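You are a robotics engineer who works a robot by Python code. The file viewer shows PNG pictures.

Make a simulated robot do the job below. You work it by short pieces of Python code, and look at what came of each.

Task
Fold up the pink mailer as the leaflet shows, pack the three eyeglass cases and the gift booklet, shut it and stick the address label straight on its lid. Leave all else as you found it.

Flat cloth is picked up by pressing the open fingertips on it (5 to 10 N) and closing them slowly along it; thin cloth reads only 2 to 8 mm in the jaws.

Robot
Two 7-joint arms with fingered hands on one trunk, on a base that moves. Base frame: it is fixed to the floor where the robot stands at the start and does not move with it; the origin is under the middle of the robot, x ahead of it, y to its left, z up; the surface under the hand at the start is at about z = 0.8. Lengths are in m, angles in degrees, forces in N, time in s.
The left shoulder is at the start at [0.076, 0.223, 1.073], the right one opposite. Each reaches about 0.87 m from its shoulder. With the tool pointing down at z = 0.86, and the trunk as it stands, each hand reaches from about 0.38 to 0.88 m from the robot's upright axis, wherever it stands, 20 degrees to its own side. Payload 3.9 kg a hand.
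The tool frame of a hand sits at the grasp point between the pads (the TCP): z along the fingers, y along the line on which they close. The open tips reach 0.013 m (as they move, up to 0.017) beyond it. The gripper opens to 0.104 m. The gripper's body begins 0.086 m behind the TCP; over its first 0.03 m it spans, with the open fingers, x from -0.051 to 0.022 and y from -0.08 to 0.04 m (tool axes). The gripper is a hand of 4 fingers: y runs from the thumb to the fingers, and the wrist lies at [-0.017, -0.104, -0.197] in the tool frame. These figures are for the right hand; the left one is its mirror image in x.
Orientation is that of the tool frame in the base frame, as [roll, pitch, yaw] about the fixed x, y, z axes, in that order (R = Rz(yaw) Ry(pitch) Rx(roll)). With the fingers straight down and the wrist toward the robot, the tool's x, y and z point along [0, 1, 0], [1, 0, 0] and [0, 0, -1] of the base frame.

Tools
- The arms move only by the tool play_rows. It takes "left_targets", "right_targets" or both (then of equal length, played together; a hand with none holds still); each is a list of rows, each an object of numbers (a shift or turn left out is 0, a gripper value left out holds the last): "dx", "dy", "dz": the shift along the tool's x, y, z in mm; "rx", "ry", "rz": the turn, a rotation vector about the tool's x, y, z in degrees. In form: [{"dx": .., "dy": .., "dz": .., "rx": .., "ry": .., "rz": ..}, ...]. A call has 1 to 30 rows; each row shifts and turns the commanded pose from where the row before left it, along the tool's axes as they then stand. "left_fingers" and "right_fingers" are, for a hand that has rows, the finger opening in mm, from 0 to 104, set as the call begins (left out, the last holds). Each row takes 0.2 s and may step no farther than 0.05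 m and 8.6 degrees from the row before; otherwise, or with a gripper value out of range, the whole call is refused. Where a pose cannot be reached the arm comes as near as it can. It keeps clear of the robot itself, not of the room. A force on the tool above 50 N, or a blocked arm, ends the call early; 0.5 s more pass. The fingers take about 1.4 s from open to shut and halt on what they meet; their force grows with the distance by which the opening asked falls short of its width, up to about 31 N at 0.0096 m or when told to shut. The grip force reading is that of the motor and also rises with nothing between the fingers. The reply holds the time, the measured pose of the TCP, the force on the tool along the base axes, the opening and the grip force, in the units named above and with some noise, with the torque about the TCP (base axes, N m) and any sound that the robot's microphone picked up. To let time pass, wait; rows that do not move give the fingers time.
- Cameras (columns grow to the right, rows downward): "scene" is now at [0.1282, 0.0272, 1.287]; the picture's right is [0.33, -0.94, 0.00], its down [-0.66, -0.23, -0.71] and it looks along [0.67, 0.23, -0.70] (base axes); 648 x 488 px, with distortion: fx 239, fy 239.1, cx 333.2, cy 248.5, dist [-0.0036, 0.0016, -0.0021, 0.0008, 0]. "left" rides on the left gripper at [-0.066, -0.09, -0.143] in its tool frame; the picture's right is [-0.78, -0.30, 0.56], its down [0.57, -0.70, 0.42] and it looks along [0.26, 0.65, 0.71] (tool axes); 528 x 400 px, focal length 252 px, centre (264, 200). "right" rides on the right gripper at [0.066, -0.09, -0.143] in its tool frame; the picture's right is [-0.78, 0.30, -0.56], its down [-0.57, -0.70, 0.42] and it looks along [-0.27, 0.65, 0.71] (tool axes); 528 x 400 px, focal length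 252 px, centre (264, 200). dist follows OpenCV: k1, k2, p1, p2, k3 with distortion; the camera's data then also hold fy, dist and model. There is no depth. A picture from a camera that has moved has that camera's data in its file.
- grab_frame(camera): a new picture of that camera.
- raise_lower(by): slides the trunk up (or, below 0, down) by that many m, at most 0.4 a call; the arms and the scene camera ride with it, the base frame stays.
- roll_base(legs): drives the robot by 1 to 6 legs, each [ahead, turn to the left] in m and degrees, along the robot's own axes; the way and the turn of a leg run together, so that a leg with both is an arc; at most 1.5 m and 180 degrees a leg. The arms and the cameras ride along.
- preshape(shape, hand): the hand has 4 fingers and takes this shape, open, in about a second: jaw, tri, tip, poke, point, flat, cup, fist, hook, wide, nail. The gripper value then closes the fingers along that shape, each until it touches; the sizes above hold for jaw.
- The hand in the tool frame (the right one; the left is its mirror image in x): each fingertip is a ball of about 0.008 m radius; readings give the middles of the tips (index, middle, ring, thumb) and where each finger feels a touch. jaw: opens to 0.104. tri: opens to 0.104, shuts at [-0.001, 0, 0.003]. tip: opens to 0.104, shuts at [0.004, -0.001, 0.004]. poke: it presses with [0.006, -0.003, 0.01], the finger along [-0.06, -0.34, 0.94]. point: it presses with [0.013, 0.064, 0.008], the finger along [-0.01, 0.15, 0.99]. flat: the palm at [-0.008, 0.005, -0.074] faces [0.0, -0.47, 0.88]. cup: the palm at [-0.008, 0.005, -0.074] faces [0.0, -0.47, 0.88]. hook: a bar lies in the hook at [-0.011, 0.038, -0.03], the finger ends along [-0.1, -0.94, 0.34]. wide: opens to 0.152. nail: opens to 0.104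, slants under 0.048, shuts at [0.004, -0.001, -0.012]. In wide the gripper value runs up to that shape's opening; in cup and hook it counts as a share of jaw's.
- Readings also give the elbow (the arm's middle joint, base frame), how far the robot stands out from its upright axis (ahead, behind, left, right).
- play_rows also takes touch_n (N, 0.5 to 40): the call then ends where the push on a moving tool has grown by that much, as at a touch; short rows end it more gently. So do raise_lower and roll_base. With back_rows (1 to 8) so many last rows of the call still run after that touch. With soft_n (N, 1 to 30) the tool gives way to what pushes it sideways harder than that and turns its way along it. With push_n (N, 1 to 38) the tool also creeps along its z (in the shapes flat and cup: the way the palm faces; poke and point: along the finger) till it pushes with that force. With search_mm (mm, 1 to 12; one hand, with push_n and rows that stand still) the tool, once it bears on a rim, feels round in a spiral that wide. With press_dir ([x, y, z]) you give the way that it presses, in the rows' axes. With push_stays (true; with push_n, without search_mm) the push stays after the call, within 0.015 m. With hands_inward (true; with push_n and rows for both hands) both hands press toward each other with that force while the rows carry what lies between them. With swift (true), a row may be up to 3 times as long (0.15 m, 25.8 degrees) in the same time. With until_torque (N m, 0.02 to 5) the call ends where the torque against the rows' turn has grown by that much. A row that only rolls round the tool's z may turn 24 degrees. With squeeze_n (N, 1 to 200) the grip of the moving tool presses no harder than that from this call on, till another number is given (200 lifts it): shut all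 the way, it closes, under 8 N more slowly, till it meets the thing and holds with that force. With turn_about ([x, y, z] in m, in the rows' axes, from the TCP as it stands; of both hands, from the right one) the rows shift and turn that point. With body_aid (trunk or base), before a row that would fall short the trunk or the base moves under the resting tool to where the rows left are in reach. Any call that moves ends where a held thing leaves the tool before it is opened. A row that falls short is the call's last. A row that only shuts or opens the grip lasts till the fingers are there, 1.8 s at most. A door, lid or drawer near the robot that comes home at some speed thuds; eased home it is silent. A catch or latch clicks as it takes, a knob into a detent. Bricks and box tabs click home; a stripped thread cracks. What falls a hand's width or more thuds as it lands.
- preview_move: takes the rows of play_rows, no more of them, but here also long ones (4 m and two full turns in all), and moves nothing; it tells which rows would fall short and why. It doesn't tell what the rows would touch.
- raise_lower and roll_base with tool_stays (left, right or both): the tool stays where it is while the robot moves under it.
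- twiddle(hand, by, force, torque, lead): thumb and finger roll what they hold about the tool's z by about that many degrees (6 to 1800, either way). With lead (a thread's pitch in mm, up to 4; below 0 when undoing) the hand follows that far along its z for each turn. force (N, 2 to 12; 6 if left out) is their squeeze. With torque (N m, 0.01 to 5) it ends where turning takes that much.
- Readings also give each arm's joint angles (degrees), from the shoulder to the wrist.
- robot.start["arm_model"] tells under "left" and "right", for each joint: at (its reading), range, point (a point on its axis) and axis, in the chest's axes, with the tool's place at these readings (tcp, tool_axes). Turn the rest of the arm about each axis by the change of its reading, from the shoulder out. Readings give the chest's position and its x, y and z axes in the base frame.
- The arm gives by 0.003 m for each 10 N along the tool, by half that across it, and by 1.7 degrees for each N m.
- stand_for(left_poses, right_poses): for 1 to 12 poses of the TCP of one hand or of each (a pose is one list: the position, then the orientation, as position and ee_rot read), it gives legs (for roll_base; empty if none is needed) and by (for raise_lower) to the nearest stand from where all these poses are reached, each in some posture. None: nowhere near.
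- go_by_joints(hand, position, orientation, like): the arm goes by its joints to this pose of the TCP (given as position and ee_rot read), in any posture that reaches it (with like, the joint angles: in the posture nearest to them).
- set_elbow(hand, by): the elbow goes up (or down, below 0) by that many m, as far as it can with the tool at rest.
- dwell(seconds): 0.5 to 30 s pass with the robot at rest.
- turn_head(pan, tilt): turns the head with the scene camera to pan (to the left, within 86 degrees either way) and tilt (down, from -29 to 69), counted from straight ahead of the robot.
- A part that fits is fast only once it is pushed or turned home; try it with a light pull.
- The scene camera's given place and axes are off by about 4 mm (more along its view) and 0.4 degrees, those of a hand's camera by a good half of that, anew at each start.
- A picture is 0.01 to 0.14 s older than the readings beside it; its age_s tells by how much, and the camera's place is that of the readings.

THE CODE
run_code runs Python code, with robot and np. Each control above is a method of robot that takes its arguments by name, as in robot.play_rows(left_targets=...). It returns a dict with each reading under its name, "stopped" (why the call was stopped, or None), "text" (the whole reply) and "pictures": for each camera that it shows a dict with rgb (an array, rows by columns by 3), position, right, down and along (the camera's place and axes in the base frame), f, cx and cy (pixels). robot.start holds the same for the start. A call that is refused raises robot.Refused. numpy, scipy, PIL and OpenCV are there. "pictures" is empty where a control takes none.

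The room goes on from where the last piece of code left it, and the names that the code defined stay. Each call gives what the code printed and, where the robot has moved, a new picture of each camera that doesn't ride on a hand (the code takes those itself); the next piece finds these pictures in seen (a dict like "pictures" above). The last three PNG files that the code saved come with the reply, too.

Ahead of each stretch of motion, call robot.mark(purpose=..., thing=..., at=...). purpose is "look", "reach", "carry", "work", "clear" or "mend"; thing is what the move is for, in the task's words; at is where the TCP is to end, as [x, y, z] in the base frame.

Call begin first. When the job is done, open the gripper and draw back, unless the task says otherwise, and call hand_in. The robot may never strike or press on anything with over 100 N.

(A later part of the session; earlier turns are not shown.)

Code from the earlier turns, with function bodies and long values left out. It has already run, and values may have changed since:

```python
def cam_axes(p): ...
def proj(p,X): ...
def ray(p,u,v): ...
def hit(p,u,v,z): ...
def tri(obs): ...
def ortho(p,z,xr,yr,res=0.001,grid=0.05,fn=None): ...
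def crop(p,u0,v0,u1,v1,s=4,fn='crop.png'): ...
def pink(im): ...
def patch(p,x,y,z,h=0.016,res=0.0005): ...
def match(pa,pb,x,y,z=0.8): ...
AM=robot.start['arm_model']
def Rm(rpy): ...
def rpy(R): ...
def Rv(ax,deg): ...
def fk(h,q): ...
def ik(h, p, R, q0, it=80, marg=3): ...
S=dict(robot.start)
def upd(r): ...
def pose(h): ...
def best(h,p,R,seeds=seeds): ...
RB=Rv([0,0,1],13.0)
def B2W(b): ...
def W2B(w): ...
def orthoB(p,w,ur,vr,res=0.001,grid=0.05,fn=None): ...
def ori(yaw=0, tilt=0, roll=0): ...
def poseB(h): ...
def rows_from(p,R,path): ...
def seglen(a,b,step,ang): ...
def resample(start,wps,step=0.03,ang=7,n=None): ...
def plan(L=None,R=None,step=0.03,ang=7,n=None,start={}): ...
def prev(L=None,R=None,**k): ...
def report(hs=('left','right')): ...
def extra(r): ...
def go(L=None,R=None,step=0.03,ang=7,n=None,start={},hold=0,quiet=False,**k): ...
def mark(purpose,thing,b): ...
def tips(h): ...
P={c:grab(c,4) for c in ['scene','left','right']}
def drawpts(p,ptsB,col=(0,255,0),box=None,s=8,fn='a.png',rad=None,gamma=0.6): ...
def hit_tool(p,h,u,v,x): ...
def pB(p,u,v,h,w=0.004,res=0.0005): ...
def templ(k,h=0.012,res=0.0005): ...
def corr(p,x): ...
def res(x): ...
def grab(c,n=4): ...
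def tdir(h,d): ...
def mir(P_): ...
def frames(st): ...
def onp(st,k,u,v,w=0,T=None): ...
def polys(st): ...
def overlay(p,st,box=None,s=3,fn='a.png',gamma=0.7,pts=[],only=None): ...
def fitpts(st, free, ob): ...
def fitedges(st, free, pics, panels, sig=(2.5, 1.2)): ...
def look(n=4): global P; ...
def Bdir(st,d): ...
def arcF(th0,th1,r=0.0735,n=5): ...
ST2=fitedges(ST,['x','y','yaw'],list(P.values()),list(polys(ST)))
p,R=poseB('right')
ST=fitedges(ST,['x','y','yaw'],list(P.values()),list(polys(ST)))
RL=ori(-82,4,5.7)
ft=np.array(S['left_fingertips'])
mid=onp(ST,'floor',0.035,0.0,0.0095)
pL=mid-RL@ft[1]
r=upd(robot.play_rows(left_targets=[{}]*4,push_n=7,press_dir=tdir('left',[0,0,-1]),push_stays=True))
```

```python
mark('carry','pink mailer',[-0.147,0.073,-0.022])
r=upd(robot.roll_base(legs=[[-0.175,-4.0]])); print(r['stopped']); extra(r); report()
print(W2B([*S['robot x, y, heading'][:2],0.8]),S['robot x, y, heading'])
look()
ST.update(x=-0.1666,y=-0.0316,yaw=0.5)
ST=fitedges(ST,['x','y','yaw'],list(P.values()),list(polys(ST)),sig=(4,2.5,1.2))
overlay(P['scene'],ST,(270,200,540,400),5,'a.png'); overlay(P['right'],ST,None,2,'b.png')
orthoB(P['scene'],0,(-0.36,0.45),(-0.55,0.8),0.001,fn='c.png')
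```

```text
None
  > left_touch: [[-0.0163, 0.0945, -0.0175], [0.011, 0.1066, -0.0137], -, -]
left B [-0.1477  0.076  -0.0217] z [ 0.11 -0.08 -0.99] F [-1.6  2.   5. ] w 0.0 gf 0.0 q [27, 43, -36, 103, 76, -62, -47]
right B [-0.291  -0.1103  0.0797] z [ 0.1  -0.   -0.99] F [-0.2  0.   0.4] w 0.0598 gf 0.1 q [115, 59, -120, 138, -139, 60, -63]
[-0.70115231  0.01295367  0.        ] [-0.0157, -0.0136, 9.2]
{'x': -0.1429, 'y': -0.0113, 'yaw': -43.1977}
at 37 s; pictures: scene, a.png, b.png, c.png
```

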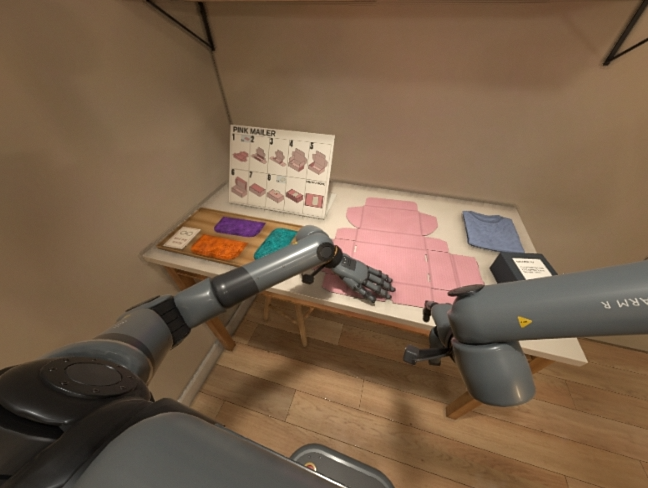

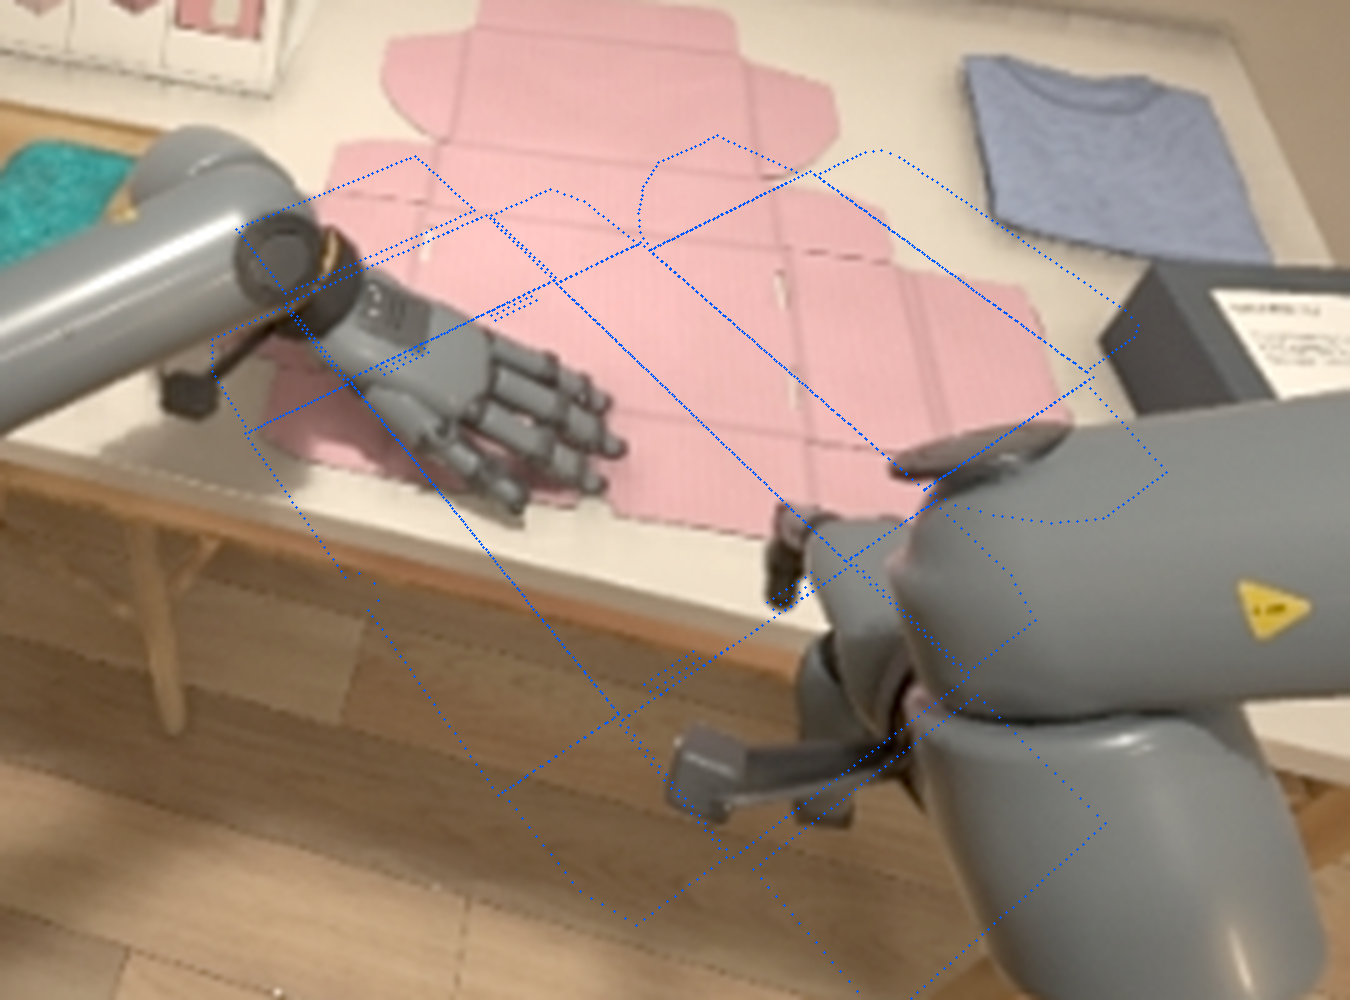

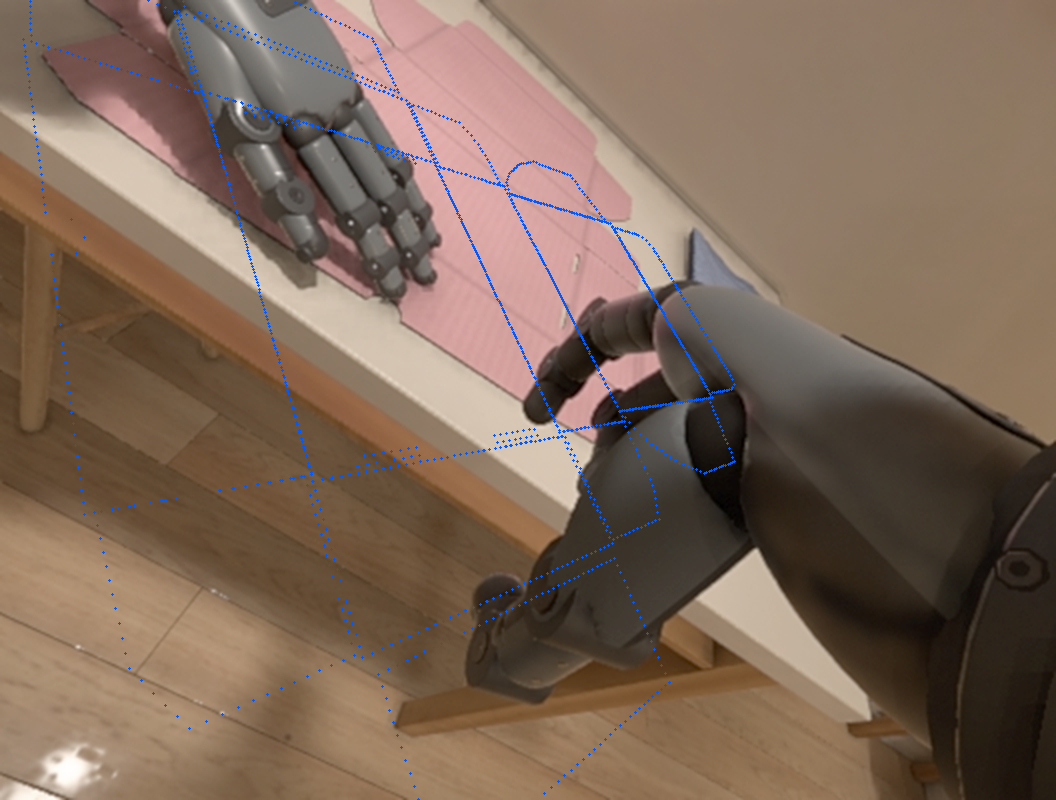

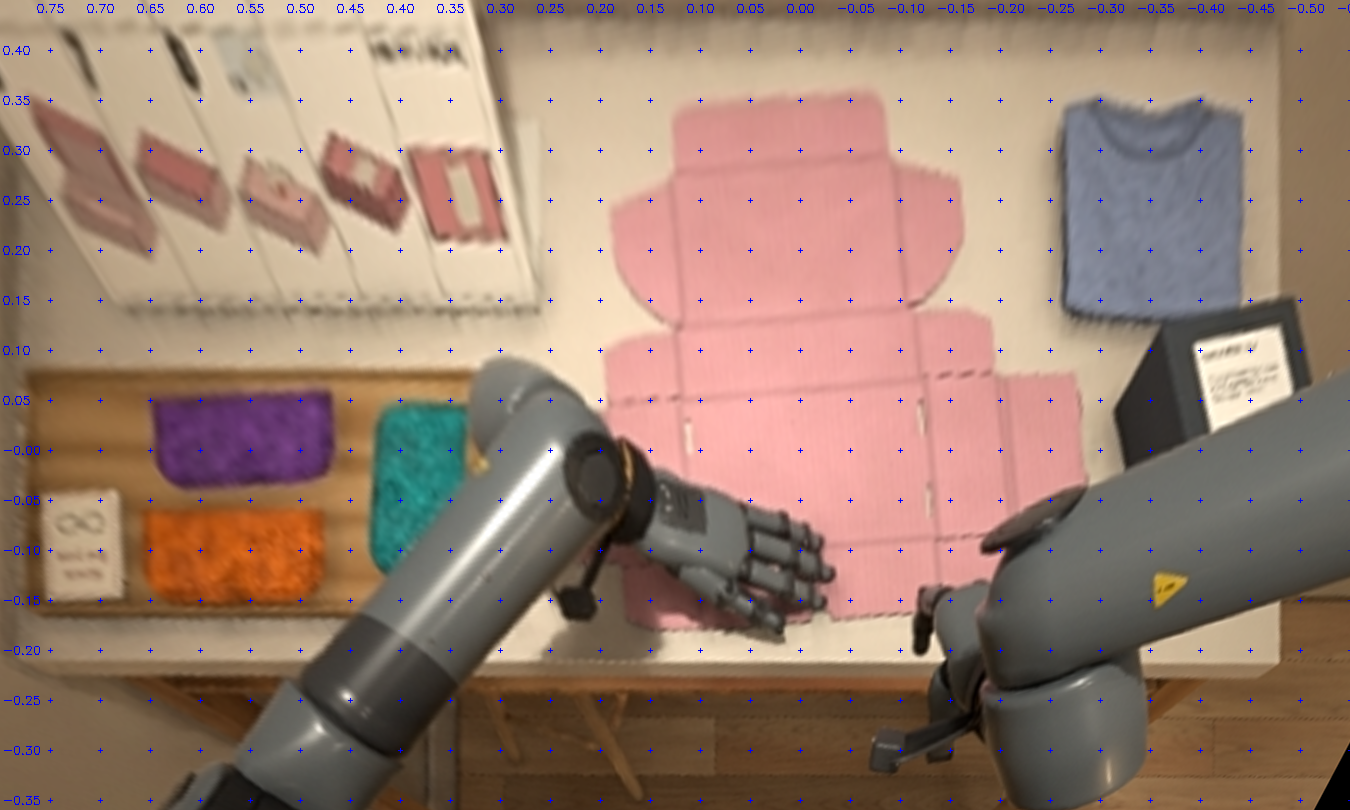

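```python
ST.update(x=-0.019,y=-0.007,yaw=4.8)
ST=fitedges(ST,['x','y','yaw'],list(P.values()),list(polys(ST)),sig=(1.5,1.0))
overlay(P['scene'],ST,(290,180,510,330),6,'a.png')
for k,u,v in [('iL',0.0765,0.205),('iL',0.0745,0.275),('iR',0.0765,-0.205),('iR',0.0745,-0.275),('eBL',0.083,0.195),('eBL',0.136,0.195)]: print(k,np.round(onp(ST,k,u,v),4))
print(S['left_fingertips'])
FLAT=np.array([[-0.0162,0.0934,-0.0215],[0.0105,0.1055,-0.018],[0.038,0.0902,-0.0163],[-0.0451,0.0544,-0.045]])
RL=ori(-10,-8,8); RR=ori(5,-8)
iR=np.array([0.01,0.0373,-0.0043])
tL=onp(ST,'iL',0.076+0.016,0.222,0.0085); tR=onp(ST,'iR',0.076+0.014,-0.235,0.0105)
pL=tL-RL@FLAT[0]; pR=tR-RR@iR
print(np.round(pL+FLAT@RL.T,4),np.round(pR,4))
Lw=[([-0.135,0.09,0.03],ori(-70,0,6)),(pL+[-0.01,0,0.04],RL),(pL+[0,0,0.002],RL)]
Rw=[([-0.15,-0.16,0.08],ori(5,0)),(pR+[-0.01,0,0.04],RR),(pR+[0,0,0.002],RR)]
prev(L=Lw,R=Rw)
```

```text
{'x': -0.0197, 'y': -0.0075, 'yaw': 4.8732}
iL [0.0391 0.2033 0.0015]
iL [0.0312 0.2729 0.0015]
iR [ 0.074  -0.2052  0.0015]
iR [ 0.0779 -0.2751  0.0015]
eBL [0.0465 0.1939 0.0015]
eBL [0.0993 0.1984 0.0015]
[[-0.0171, 0.0963, -0.0245], [0.0114, 0.1053, -0.0197], [0.0394, 0.0971, -0.0222], [-0.0422, 0.0558, -0.0478]]
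[[0.0531 0.2216 0.01  ]
 [0.0692 0.2463 0.0086]
 [0.0587 0.2757 0.0129]
 [0.0126 0.1956 0.0344]] [ 0.0534 -0.2472  0.0129]
14 rows: right hand would fall short: row 12, 13, 14 (row 12: joint 7 at its end (1 is at the shoulder); short by 0.004 m and 0.0 degrees; another posture of the arm reaches the last pose; with body_aid the robot looks for a place from which the rows are in reach)
left fingertips at the last pose, as now bent (base frame): [[0.675, 0.359, 0.815], [0.683, 0.388, 0.814], [0.673, 0.414, 0.822], [0.641, 0.328, 0.839]]
right fingertips at the last pose, as now bent (base frame): [[0.81, -0.076, 0.814], [0.783, -0.106, 0.861], [0.788, -0.125, 0.87], [0.743, -0.108, 0.825]]
at 37 s; pictures: scene, a.png
```

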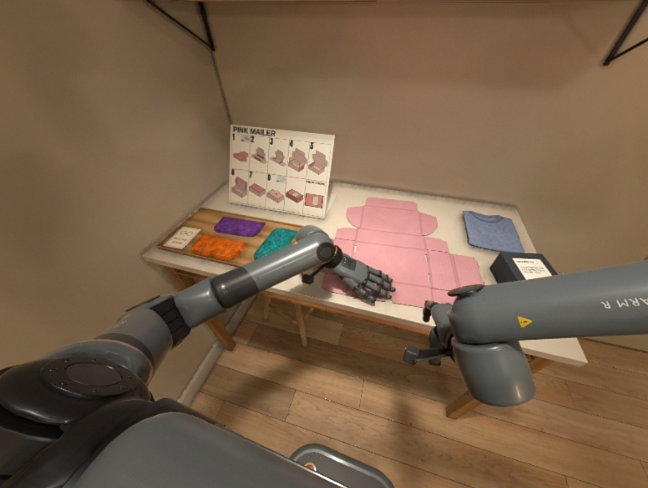

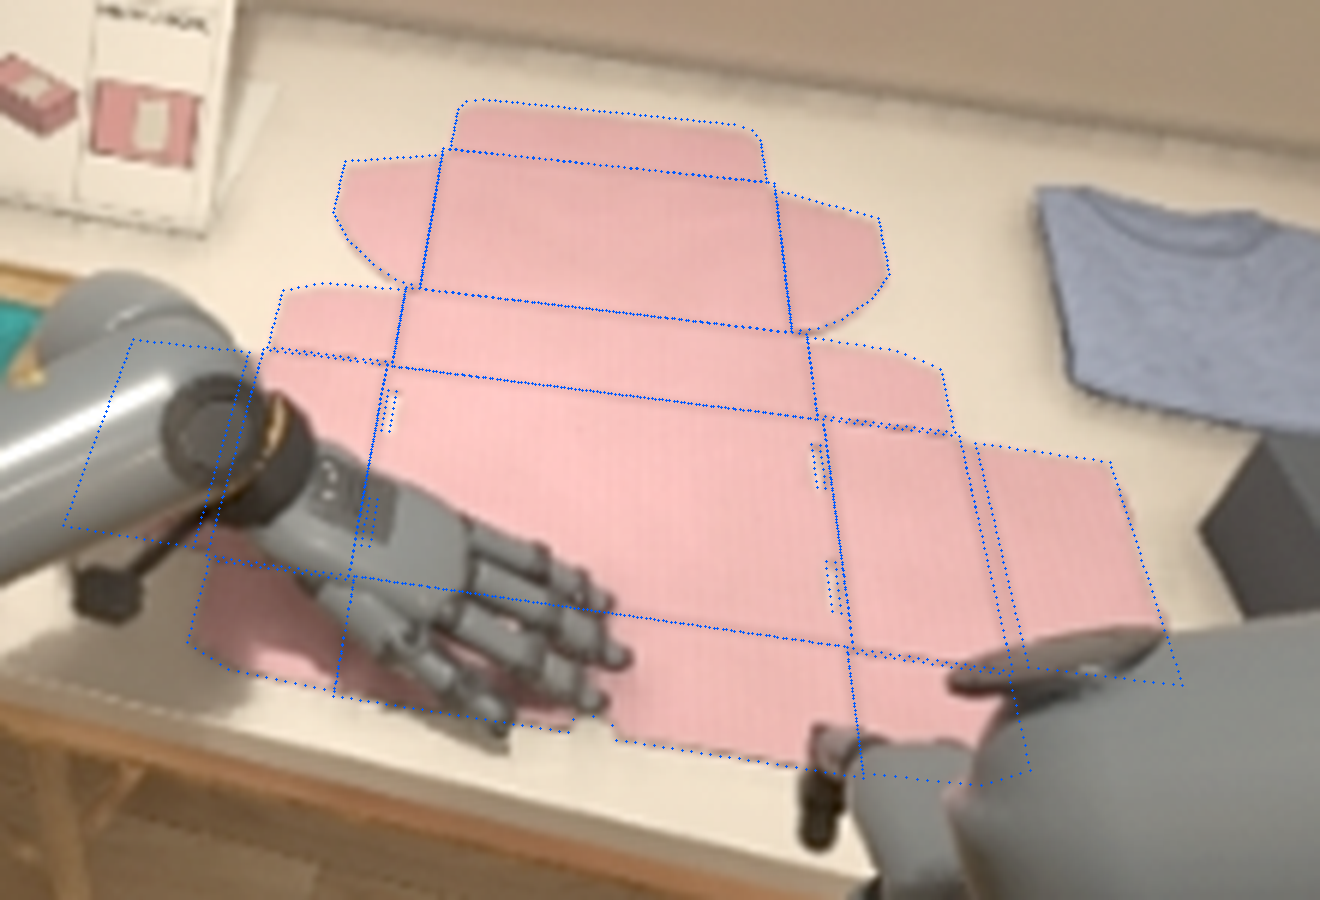

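```python
def chest():
    return np.array(S['chest position']),np.array(S['chest axes']).T
def ikB(h,p,R,q0,it=60):
    c,A=chest(); q,ep,er,pts=ik(h,A.T@(B2W(p)-c),A.T@RB@R,q0,it=it)
    return q,ep,er,W2B(pts@A.T+c)
def track(h,wps,q0=None,show=True):
    q=np.array(q0 if q0 is not None else S[h+'_joint angles'],float); rg=np.array(AM[h]['range'])
    for p,R in wps:
        q,ep,er,pts=ikB(h,np.asarray(p,float),R,q)
        if show: print(np.round(p,3),np.round(q).astype(int).tolist(),'marg',int(np.minimum(q-rg[:,0],rg[:,1]-q).min()),'err',round(ep,3),round(er,1),'elbow',np.round(pts[3],2),'wrist',np.round(pts[5],2))
    return q
test=[(pR,RR),(pR+[-0.165,0,0],RR),([-0.29,-0.08,-0.01],ori(0,10)),([-0.2,-0.08,0.06],ori(0,10)),([-0.12,-0.05,0.2],ori(0,0)),([-0.22,-0.27,0.0],ori(90,15)),([-0.168,-0.13,0.05],ori(90,0)),([0.05,-0.03,0.2],ori(0,0))]
print('now'); track('right',test)
print('flipped'); q=np.array(S['right_joint angles']); q[4]+=180; q[5]*=-1; q[6]+=180; track('right',test,q)
print('low elbow');
for s in ([30,43,36,103,-76,62,47],[30,43,-36,103,76,-62,-47],[30,43,36,103,-76,-62,47],[30,43,36,103,76,-62,47],[30,43,-36,103,-76,62,-47]): track('right',test[1:2],s)
```

```text
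now
[ 0.053 -0.247  0.013] [73, 31, -80, 21, -80, 46, -169] marg 3 err 0.013 19.7 elbow [-0.35 -0.29  0.3 ] wrist [-0.02 -0.27  0.22]
[-0.112 -0.247  0.013] [74, 68, -91, 87, -102, 40, -146] marg 25 err 0.0 0.0 elbow [-0.44 -0.44  0.38] wrist [-0.19 -0.27  0.22]
[-0.29 -0.08 -0.01] [88, 48, -110, 130, -158, 76, -60] marg 6 err 0.0 0.0 elbow [-0.37 -0.35  0.39] wrist [-0.43 -0.1   0.17]
[-0.2  -0.08  0.06] [93, 56, -102, 121, -143, 64, -77] marg 20 err 0.0 0.0 elbow [-0.39 -0.38  0.43] wrist [-0.34 -0.1   0.24]
[-0.12 -0.05  0.2 ] [103, 55, -92, 97, -104, 62, -112] marg 46 err 0.0 0.0 elbow [-0.39 -0.35  0.48] wrist [-0.22 -0.07  0.4 ]
[-0.22 -0.27  0.  ] [32, 42, -21, 50, -78, 88, -169] marg 3 err 0.078 115.4 elbow [-0.48 -0.4   0.19] wrist [-0.14 -0.43  0.15]
[-0.168 -0.13   0.05 ] [45, 39, -36, 68, -89, 80, -169] marg 3 err 0.057 84.1 elbow [-0.42 -0.37  0.22] wrist [-0.11 -0.23  0.25]
[ 0.05 -0.03  0.2 ] [95, 27, -81, 43, -100, 59, -144] marg 27 err 0.0 0.0 elbow [-0.33 -0.24  0.41] wrist [-0.05 -0.05  0.4 ]
flipped
[ 0.053 -0.247  0.013] [74, 37, -86, 50, 82, -44, 26] marg 48 err 0.0 0.0 elbow [-0.36 -0.32  0.32] wrist [-0.02 -0.27  0.22]
[-0.112 -0.247  0.013] [59, 69, -80, 107, 52, -49, 57] marg 37 err 0.0 0.0 elbow [-0.46 -0.45  0.33] wrist [-0.19 -0.27  0.22]
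[-0.29 -0.08 -0.01] [21, 50, -75, 132, -15, -79, 85] marg 12 err 0.0 0.0 elbow [-0.55 -0.42  0.17] wrist [-0.43 -0.1   0.17]
[-0.2  -0.08  0.06] [30, 45, -60, 128, 3, -82, 74] marg 16 err 0.0 0.0 elbow [-0.5  -0.4   0.18] wrist [-0.34 -0.1   0.24]
[-0.12 -0.05  0.2 ] [70, 49, -63, 116, 49, -85, 76] marg 27 err 0.0 0.0 elbow [-0.38 -0.37  0.33] wrist [-0.22 -0.07  0.4 ]
[-0.22 -0.27  0.  ] [25, 65, -31, 93, 119, -72, -81] marg 42 err 0.0 0.0 elbow [-0.54 -0.47  0.25] wrist [-0.2  -0.42  0.16]
[-0.168 -0.13   0.05 ] [46, 54, -47, 102, 97, -68, -49] marg 42 err 0.0 0.0 elbow [-0.45 -0.42  0.26] wrist [-0.15 -0.23  0.25]
[ 0.05 -0.03  0.2 ] [81, 24, -63, 64, 51, -71, 53] marg 43 err 0.0 0.0 elbow [-0.34 -0.25  0.34] wrist [-0.05 -0.05  0.4 ]
low elbow
[-0.112 -0.247  0.013] [21, 15, 8, 92, -161, 85, 169] marg 3 err 0.003 1.5 elbow [-0.51 -0.29  0.11] wrist [-0.19 -0.27  0.22]
[-0.112 -0.247  0.013] [28, 48, -36, 103, 39, -71, 35] marg 40 err 0.0 0.0 elbow [-0.5  -0.42  0.19] wrist [-0.19 -0.27  0.22]
[-0.112 -0.247  0.013] [20, 13, -9, 98, 14, -86, 8] marg 28 err 0.0 0.0 elbow [-0.51 -0.28  0.1 ] wrist [-0.19 -0.27  0.22]
[-0.112 -0.247  0.013] [27, 47, -35, 103, 38, -72, 34] marg 40 err 0.0 0.0 elbow [-0.51 -0.41  0.19] wrist [-0.19 -0.27  0.22]
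[-0.112 -0.247  0.013] [64, 68, -77, 87, -107, 46, -149] marg 23 err 0.0 0.0 elbow [-0.45 -0.45  0.35] wrist [-0.19 -0.27  0.22]
at 37 s; pictures: none, as the robot has not moved
```

```python
def fkB(h,q):
    c,A=chest(); p,R,pts,_=fk(h,q); return W2B(A@p+c),RB.T@A@R,W2B(pts@A.T+c)
q0=np.array(S['right_joint angles'])
pe=np.array([-0.08,-0.2,0.15])
q1,ep,er,_=ikB('right',pe,RR,[70,55,-75,90,65,-55,45]); print(np.round(q1),ep,er)
for t in np.linspace(0,1,9):
    p,R,pts=fkB('right',q0+(q1-q0)*t); print(np.round(p,2),'wrist',np.round(pts[5],2),'elbow',np.round(pts[3],2))
```

```text
[ 71.  66. -71. 107.  67. -65.  53.] 3.2487068343022356e-16 1.5470736650750107e-14
[-0.29 -0.11  0.08] wrist [-0.41 -0.13  0.26] elbow [-0.42 -0.36  0.52]
[-0.36 -0.03  0.08] wrist [-0.41 -0.11  0.28] elbow [-0.41 -0.37  0.5 ]
[-0.37  0.06  0.14] wrist [-0.39 -0.08  0.31] elbow [-0.41 -0.38  0.48]
[-0.32  0.12  0.23] wrist [-0.36 -0.07  0.34] elbow [-0.41 -0.39  0.46]
[-0.21  0.11  0.31] wrist [-0.32 -0.08  0.37] elbow [-0.41 -0.4   0.44]
[-0.1   0.04  0.33] wrist [-0.27 -0.1   0.38] elbow [-0.41 -0.41  0.42]
[-0.03 -0.06  0.29] wrist [-0.22 -0.13  0.39] elbow [-0.42 -0.42  0.4 ]
[-0.03 -0.15  0.22] wrist [-0.18 -0.18  0.38] elbow [-0.43 -0.43  0.39]
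[-0.08 -0.2   0.15] wrist [-0.15 -0.22  0.36] elbow [-0.44 -0.44  0.37]
at 37 s; pictures: none, as the robot has not moved
```

```python
mark('mend','pink mailer',pL+[-0.005,0,0.02])
go(L=[([-0.135,0.09,0.02],ori(-72,0,6)),(pL+[-0.03,-0.02,0.04],ori(-22,-6,8)),(pL+[-0.005,0,0.02],RL)],step=0.03,ang=8)
mark('mend','pink mailer',pe)
try:
    r=upd(robot.go_by_joints(hand='right',position=B2W(pe).tolist(),orientation=rpy(RB@RR).tolist(),like=q1.tolist())); print(r['stopped']); extra(r)
except robot.Refused as e: print('refused',e)
report()
```

```text
> left joints allow a turn about the tool's z of: [90.0, -120.0]
left B [-0.0428  0.254   0.0249] z [-0.12  0.16 -0.98] F [-0.6  0.1 -0.4] w 0.0 gf 0.0 q [30, 44, -30, 94, 33, -76, 27]
None
left B [-0.0427  0.254   0.0249] z [-0.11  0.16 -0.98] F [ 0.6 -0.2  0.4] w 0.0 gf 0.1 q [30, 44, -30, 95, 33, -76, 27]
right B [-0.08   -0.1989  0.1498] z [-0.14 -0.01 -0.99] F [ 0.  -0.4 -0.3] w 0.0598 gf 0.0 q [70, 66, -69, 107, 67, -66, 52]
at 44 s; pictures: scene
```

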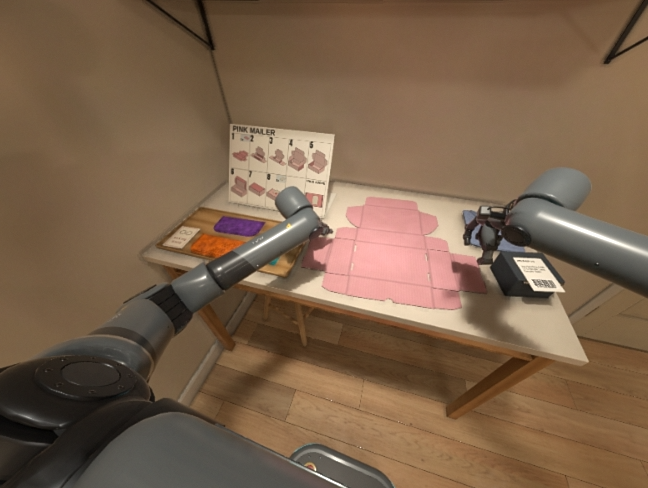

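```python
look()
ST=fitedges(ST,['x','y','yaw'],list(P.values()),list(polys(ST)),sig=(1.5,1.0))
tL=onp(ST,'iL',0.076+0.016,0.220,0.0085); tR=onp(ST,'iR',0.076+0.014,-0.224,0.0095)
pL=tL-RL@FLAT[0]; pR=tR-RR@iR; print(pL,pR)
mark('reach','pink mailer',pR)
go(L=[(pL+[0,0,0.001],RL)],R=[(pR+[-0.02,0.005,0.05],RR),(pR+[0,0,0.002],RR)],step=0.025)
r=upd(robot.play_rows(left_targets=[{}]*4,right_targets=[{}]*4,push_n=1.5,press_dir=[0,0.14,0.99])); extra(r); report()
print(np.round(tips('left'),4),np.round(tips('right')[[0,3]],4))
look(); overlay(P['left'],ST,None,2,'a.png'); overlay(P['right'],ST,None,2,'b.png')
```

```text
{'x': -0.0191, 'y': -0.0089, 'yaw': 4.9791}
[-0.03757604  0.25174932  0.00404331] [ 0.05349278 -0.23749778  0.011933  ]
  > left joints allow a turn about the tool's z of: [90.0, -110.0]
  > right joints allow a turn about the tool's z of: [50.0, -20.0]
left B [-0.0372  0.2523  0.0046] z [-0.11  0.16 -0.98] F [-0.3  0.8  0. ] w 0.0 gf 0.1 q [30, 43, -31, 91, 32, -72, 26]
right B [ 0.0525 -0.2402  0.0124] z [-0.14 -0.01 -0.99] F [-0.1 -0.4 -0.1] w 0.0598 gf 0.0 q [69, 35, -74, 50, 72, -49, 25]
  > left_mean force: [-0.15, -0.11, 0.0]
  > right_mean force: [0.21, -0.12, 0.56]
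  > right_touch: [[0.0139, 0.0361, 0.0061], -, -, -]
  > left joints allow a turn about the tool's z of: [90.0, -120.0]
  > right joints allow a turn about the tool's z of: [50.0, -20.0]
left B [-0.0369  0.2524  0.0023] z [-0.11  0.16 -0.98] F [0.5 0.7 0.3] w 0.0 gf 0.0 q [30, 43, -32, 91, 32, -72, 26]
right B [ 0.0532 -0.2394  0.0109] z [-0.14 -0.01 -0.99] F [-0.2 -0.7  1.9] w 0.0597 gf 0.1 q [69, 34, -74, 49, 72, -49, 25]
[[0.0564 0.2172 0.011 ]
 [0.0693 0.2439 0.0081]
 [0.0674 0.2714 0.018 ]
 [0.0158 0.1952 0.036 ]] [[ 0.0898 -0.2263  0.01  ]
 [ 0.0164 -0.2427  0.0207]]
at 48 s; pictures: scene, a.png, b.png
```

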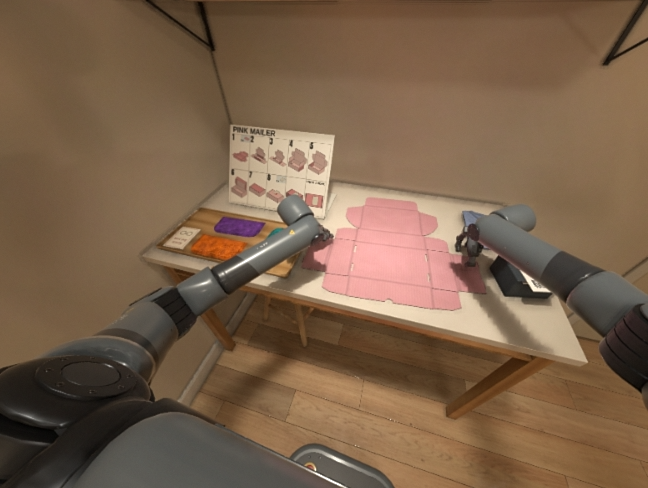

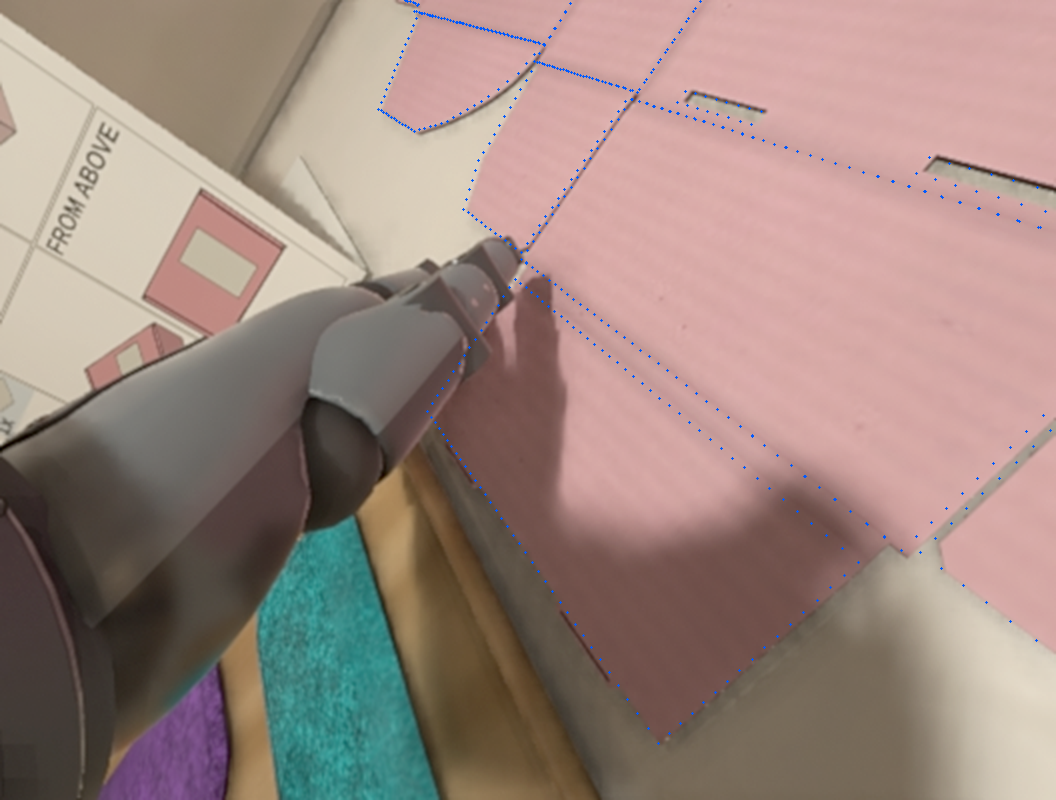

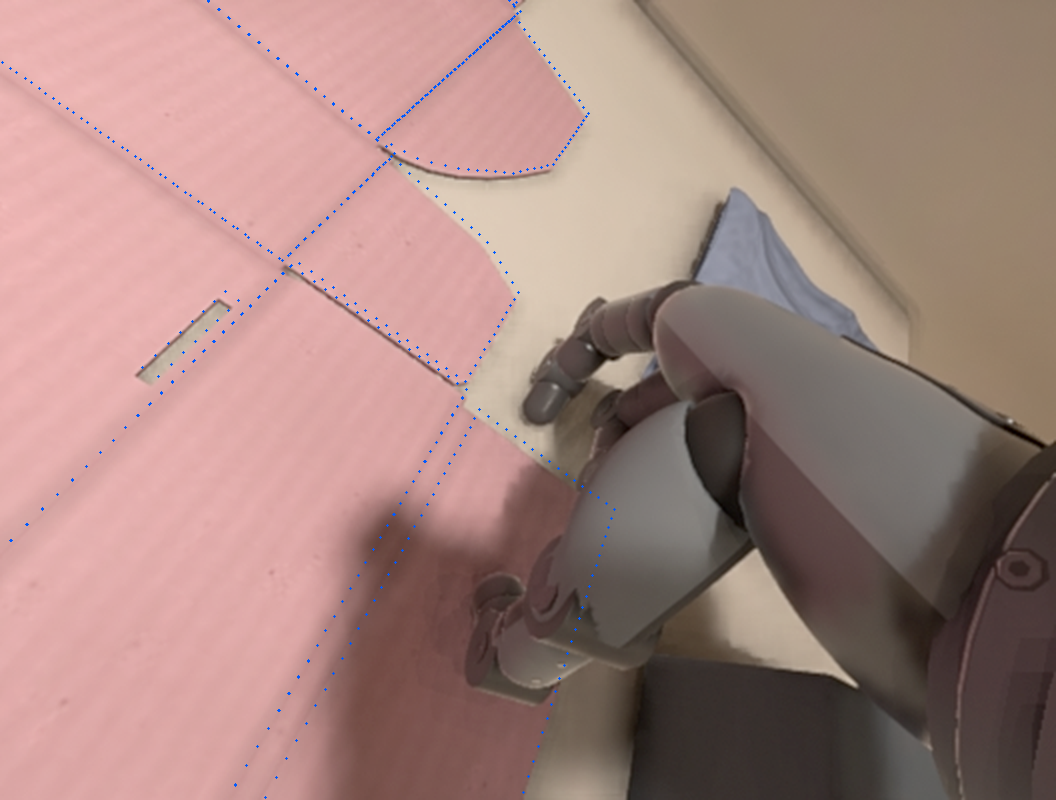

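```python
pl_,_=poseB('left'); pr_,_=poseB('right')
ts=np.array([0.015,0.05,0.11,0.19,0.29,0.40,0.51,0.62,0.73,0.83,0.91,0.97,1.0])
dL=np.array([-0.141,-0.008,0]); dR=np.array([-0.179,-0.004,0])
def gopath(L=None,R=None,hold=0,start={},quiet=False,**k):
    pl={}
    for h,w in (('left',L),('right',R)):
        if w is not None: pl[h+'_targets']=rows_from(*(start.get(h) or poseB(h)),w)+[{}]*hold
    N=len(list(pl.values())[0])
    for i in range(0,N,30):
        r=upd(robot.play_rows(**{key:v[i:i+30] for key,v in pl.items()},**k))
        if r['stopped']: print('STOPPED',r['stopped']); break
    if not quiet: extra(r); report([key.split('_')[0] for key in pl])
    return r
def extra(r):
    keys=set(robot.start.keys())
    for l in r['text'].split('\n'):
        if l.split(':')[0] not in keys and 'joints allow' not in l: print('  >',l)
mark('carry','pink mailer',pr_+dR)
gopath(L=[(pl_+dL*t+[0,0,-0.002],poseB('left')[1]) for t in ts],R=[(pr_+dR*t,poseB('right')[1]) for t in ts],push_n=1.5,press_dir=[0,0.14,0.99])
look(); orthoB(P['scene'],0.002,(-0.36,0.45),(-0.55,0.55),0.001,fn='a.png'); crop(P['left'],0,0,528,400,2,'b.png'); crop(P['right'],0,0,528,400,2,'c.png')
```

```text
> left_touch: [[-0.0165, 0.0962, -0.0189], [0.0099, 0.1036, -0.0156], -, -]
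  > right_touch: [[0.0119, 0.0349, 0.0036], -, -, -]
left B [-1.788e-01  2.445e-01 -2.000e-04] z [-0.1   0.16 -0.98] F [0.2 0.9 4. ] w 0.0962 gf 0.0 q [6, 50, -27, 122, 24, -77, 36]
right B [-0.1272 -0.2429  0.011 ] z [-0.14 -0.01 -0.99] F [1.1 0.5 0.4] w 0.0594 gf 0.1 q [51, 69, -71, 110, 49, -53, 56]
at 51 s; pictures: scene, a.png, b.png, c.png
```

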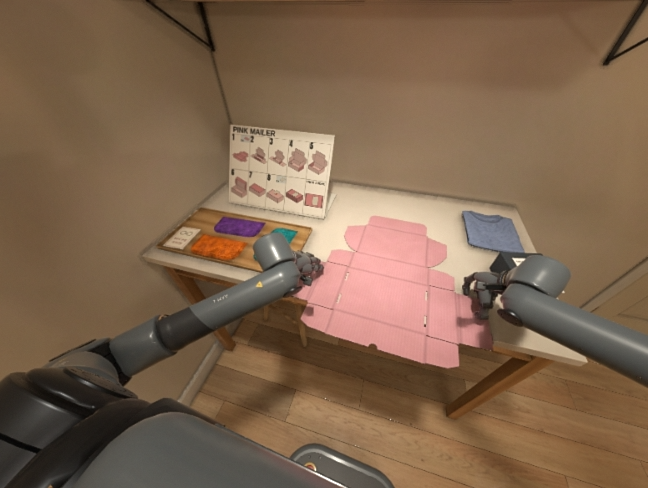

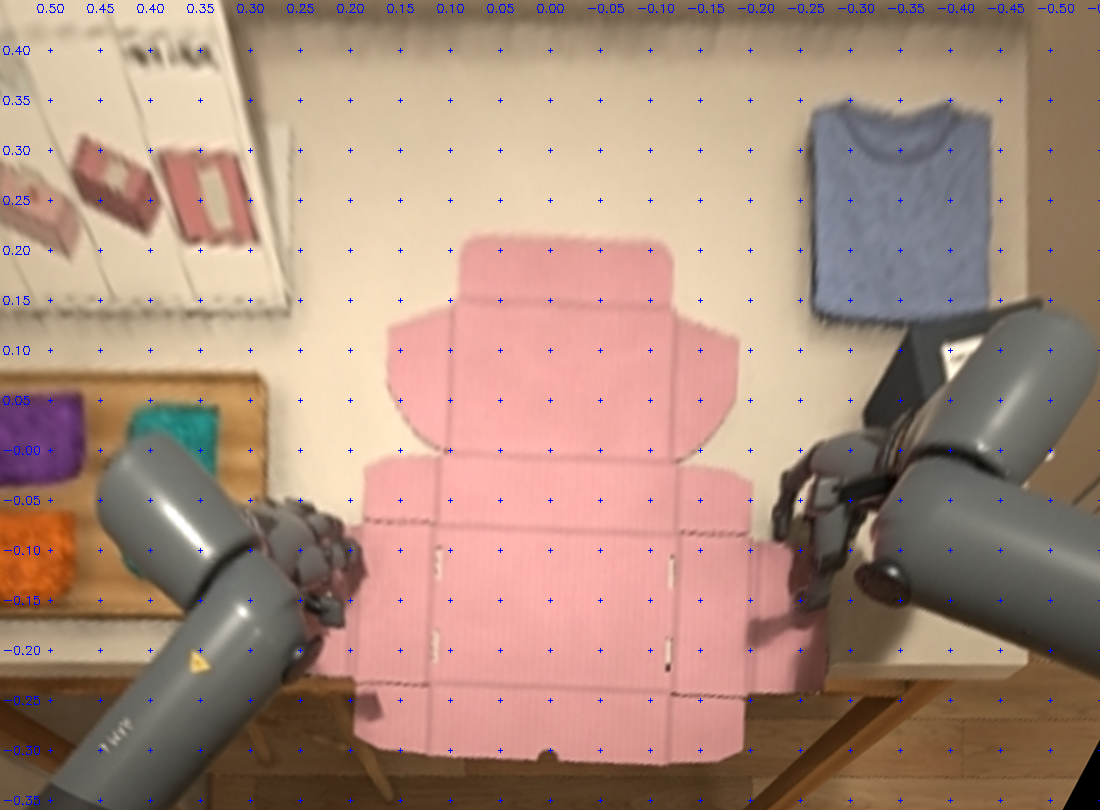

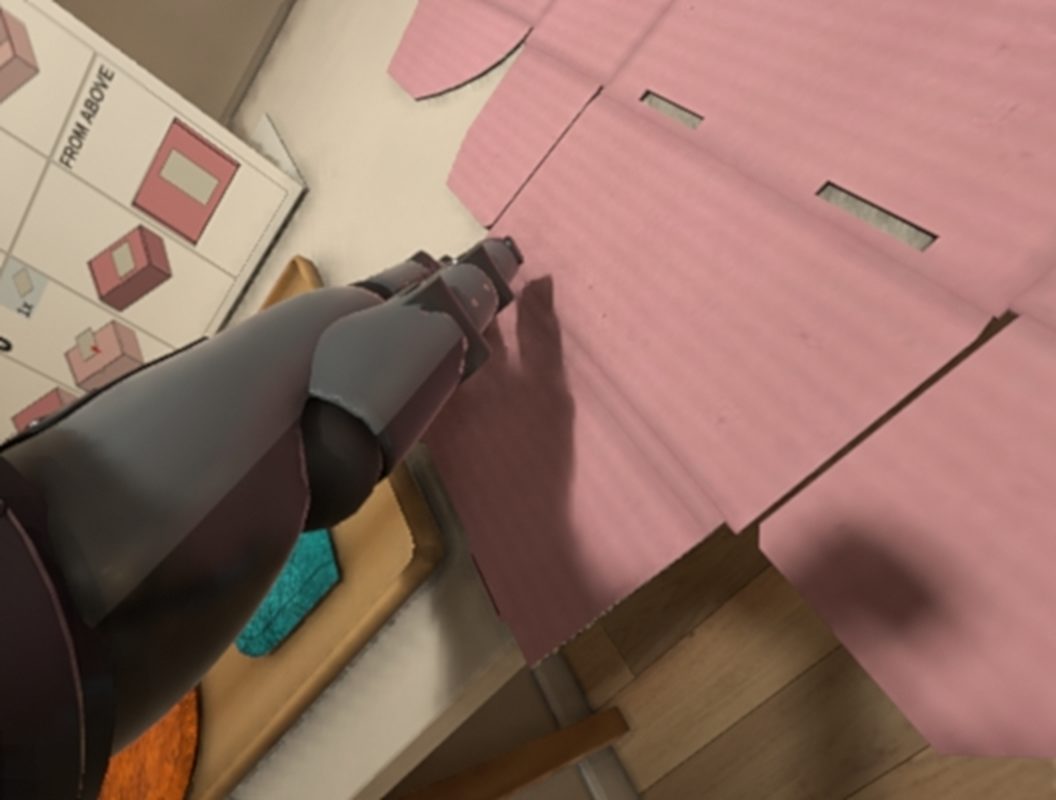

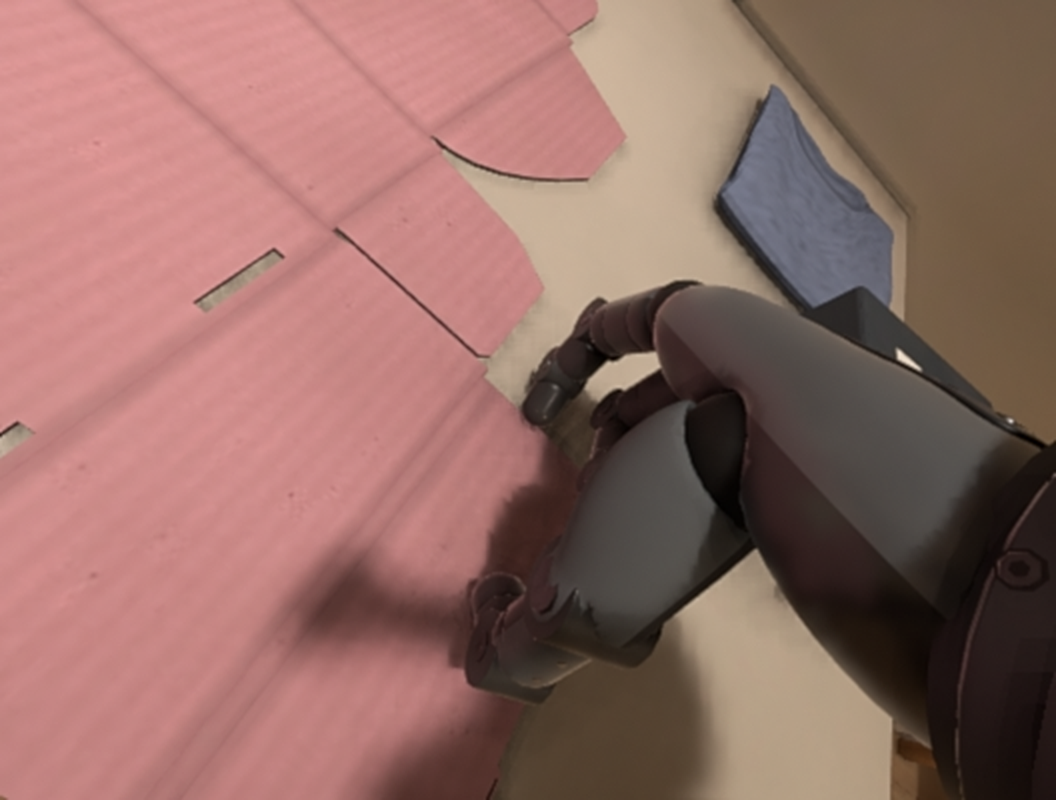

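```python
pl_,Rl_=poseB('left'); pr_,Rr_=poseB('right')
mark('carry','pink mailer',pl_+[-0.017,0,0])
go(L=[(pl_+[-0.018,0,0.001],Rl_)],R=[(pr_+[-0.003,0,0],Rr_)],n=3)
look()
ST.update(x=-0.168,y=-0.003,yaw=0)
ST=fitedges(ST,['x','y','yaw'],list(P.values()),list(polys(ST)),sig=(2,1.0))
overlay(P['scene'],ST,(270,200,530,380),5,'a.png'); orthoB(P['left'],0.0,(-0.3,0.0),(0.0,0.4),0.0004,fn='b.png')
```

```text
> left_touch: [[-0.0171, 0.0961, -0.0163], [0.0105, 0.1014, -0.014], -, -]
  > right_touch: [[0.0107, 0.0349, 0.0042], -, -, -]
left B [-0.1976  0.2444  0.0005] z [-0.1   0.16 -0.98] F [2.  0.9 3.7] w 0.0002 gf 0.0 q [2, 51, -26, 126, 22, -78, 37]
right B [-0.1294 -0.2431  0.0108] z [-0.14 -0.01 -0.99] F [0.6 0.6 2.1] w 0.0596 gf 0.0 q [50, 69, -71, 110, 49, -53, 56]
{'x': -0.1704, 'y': -0.0071, 'yaw': -0.2124}
at 52 s; pictures: scene, a.png, b.png
```

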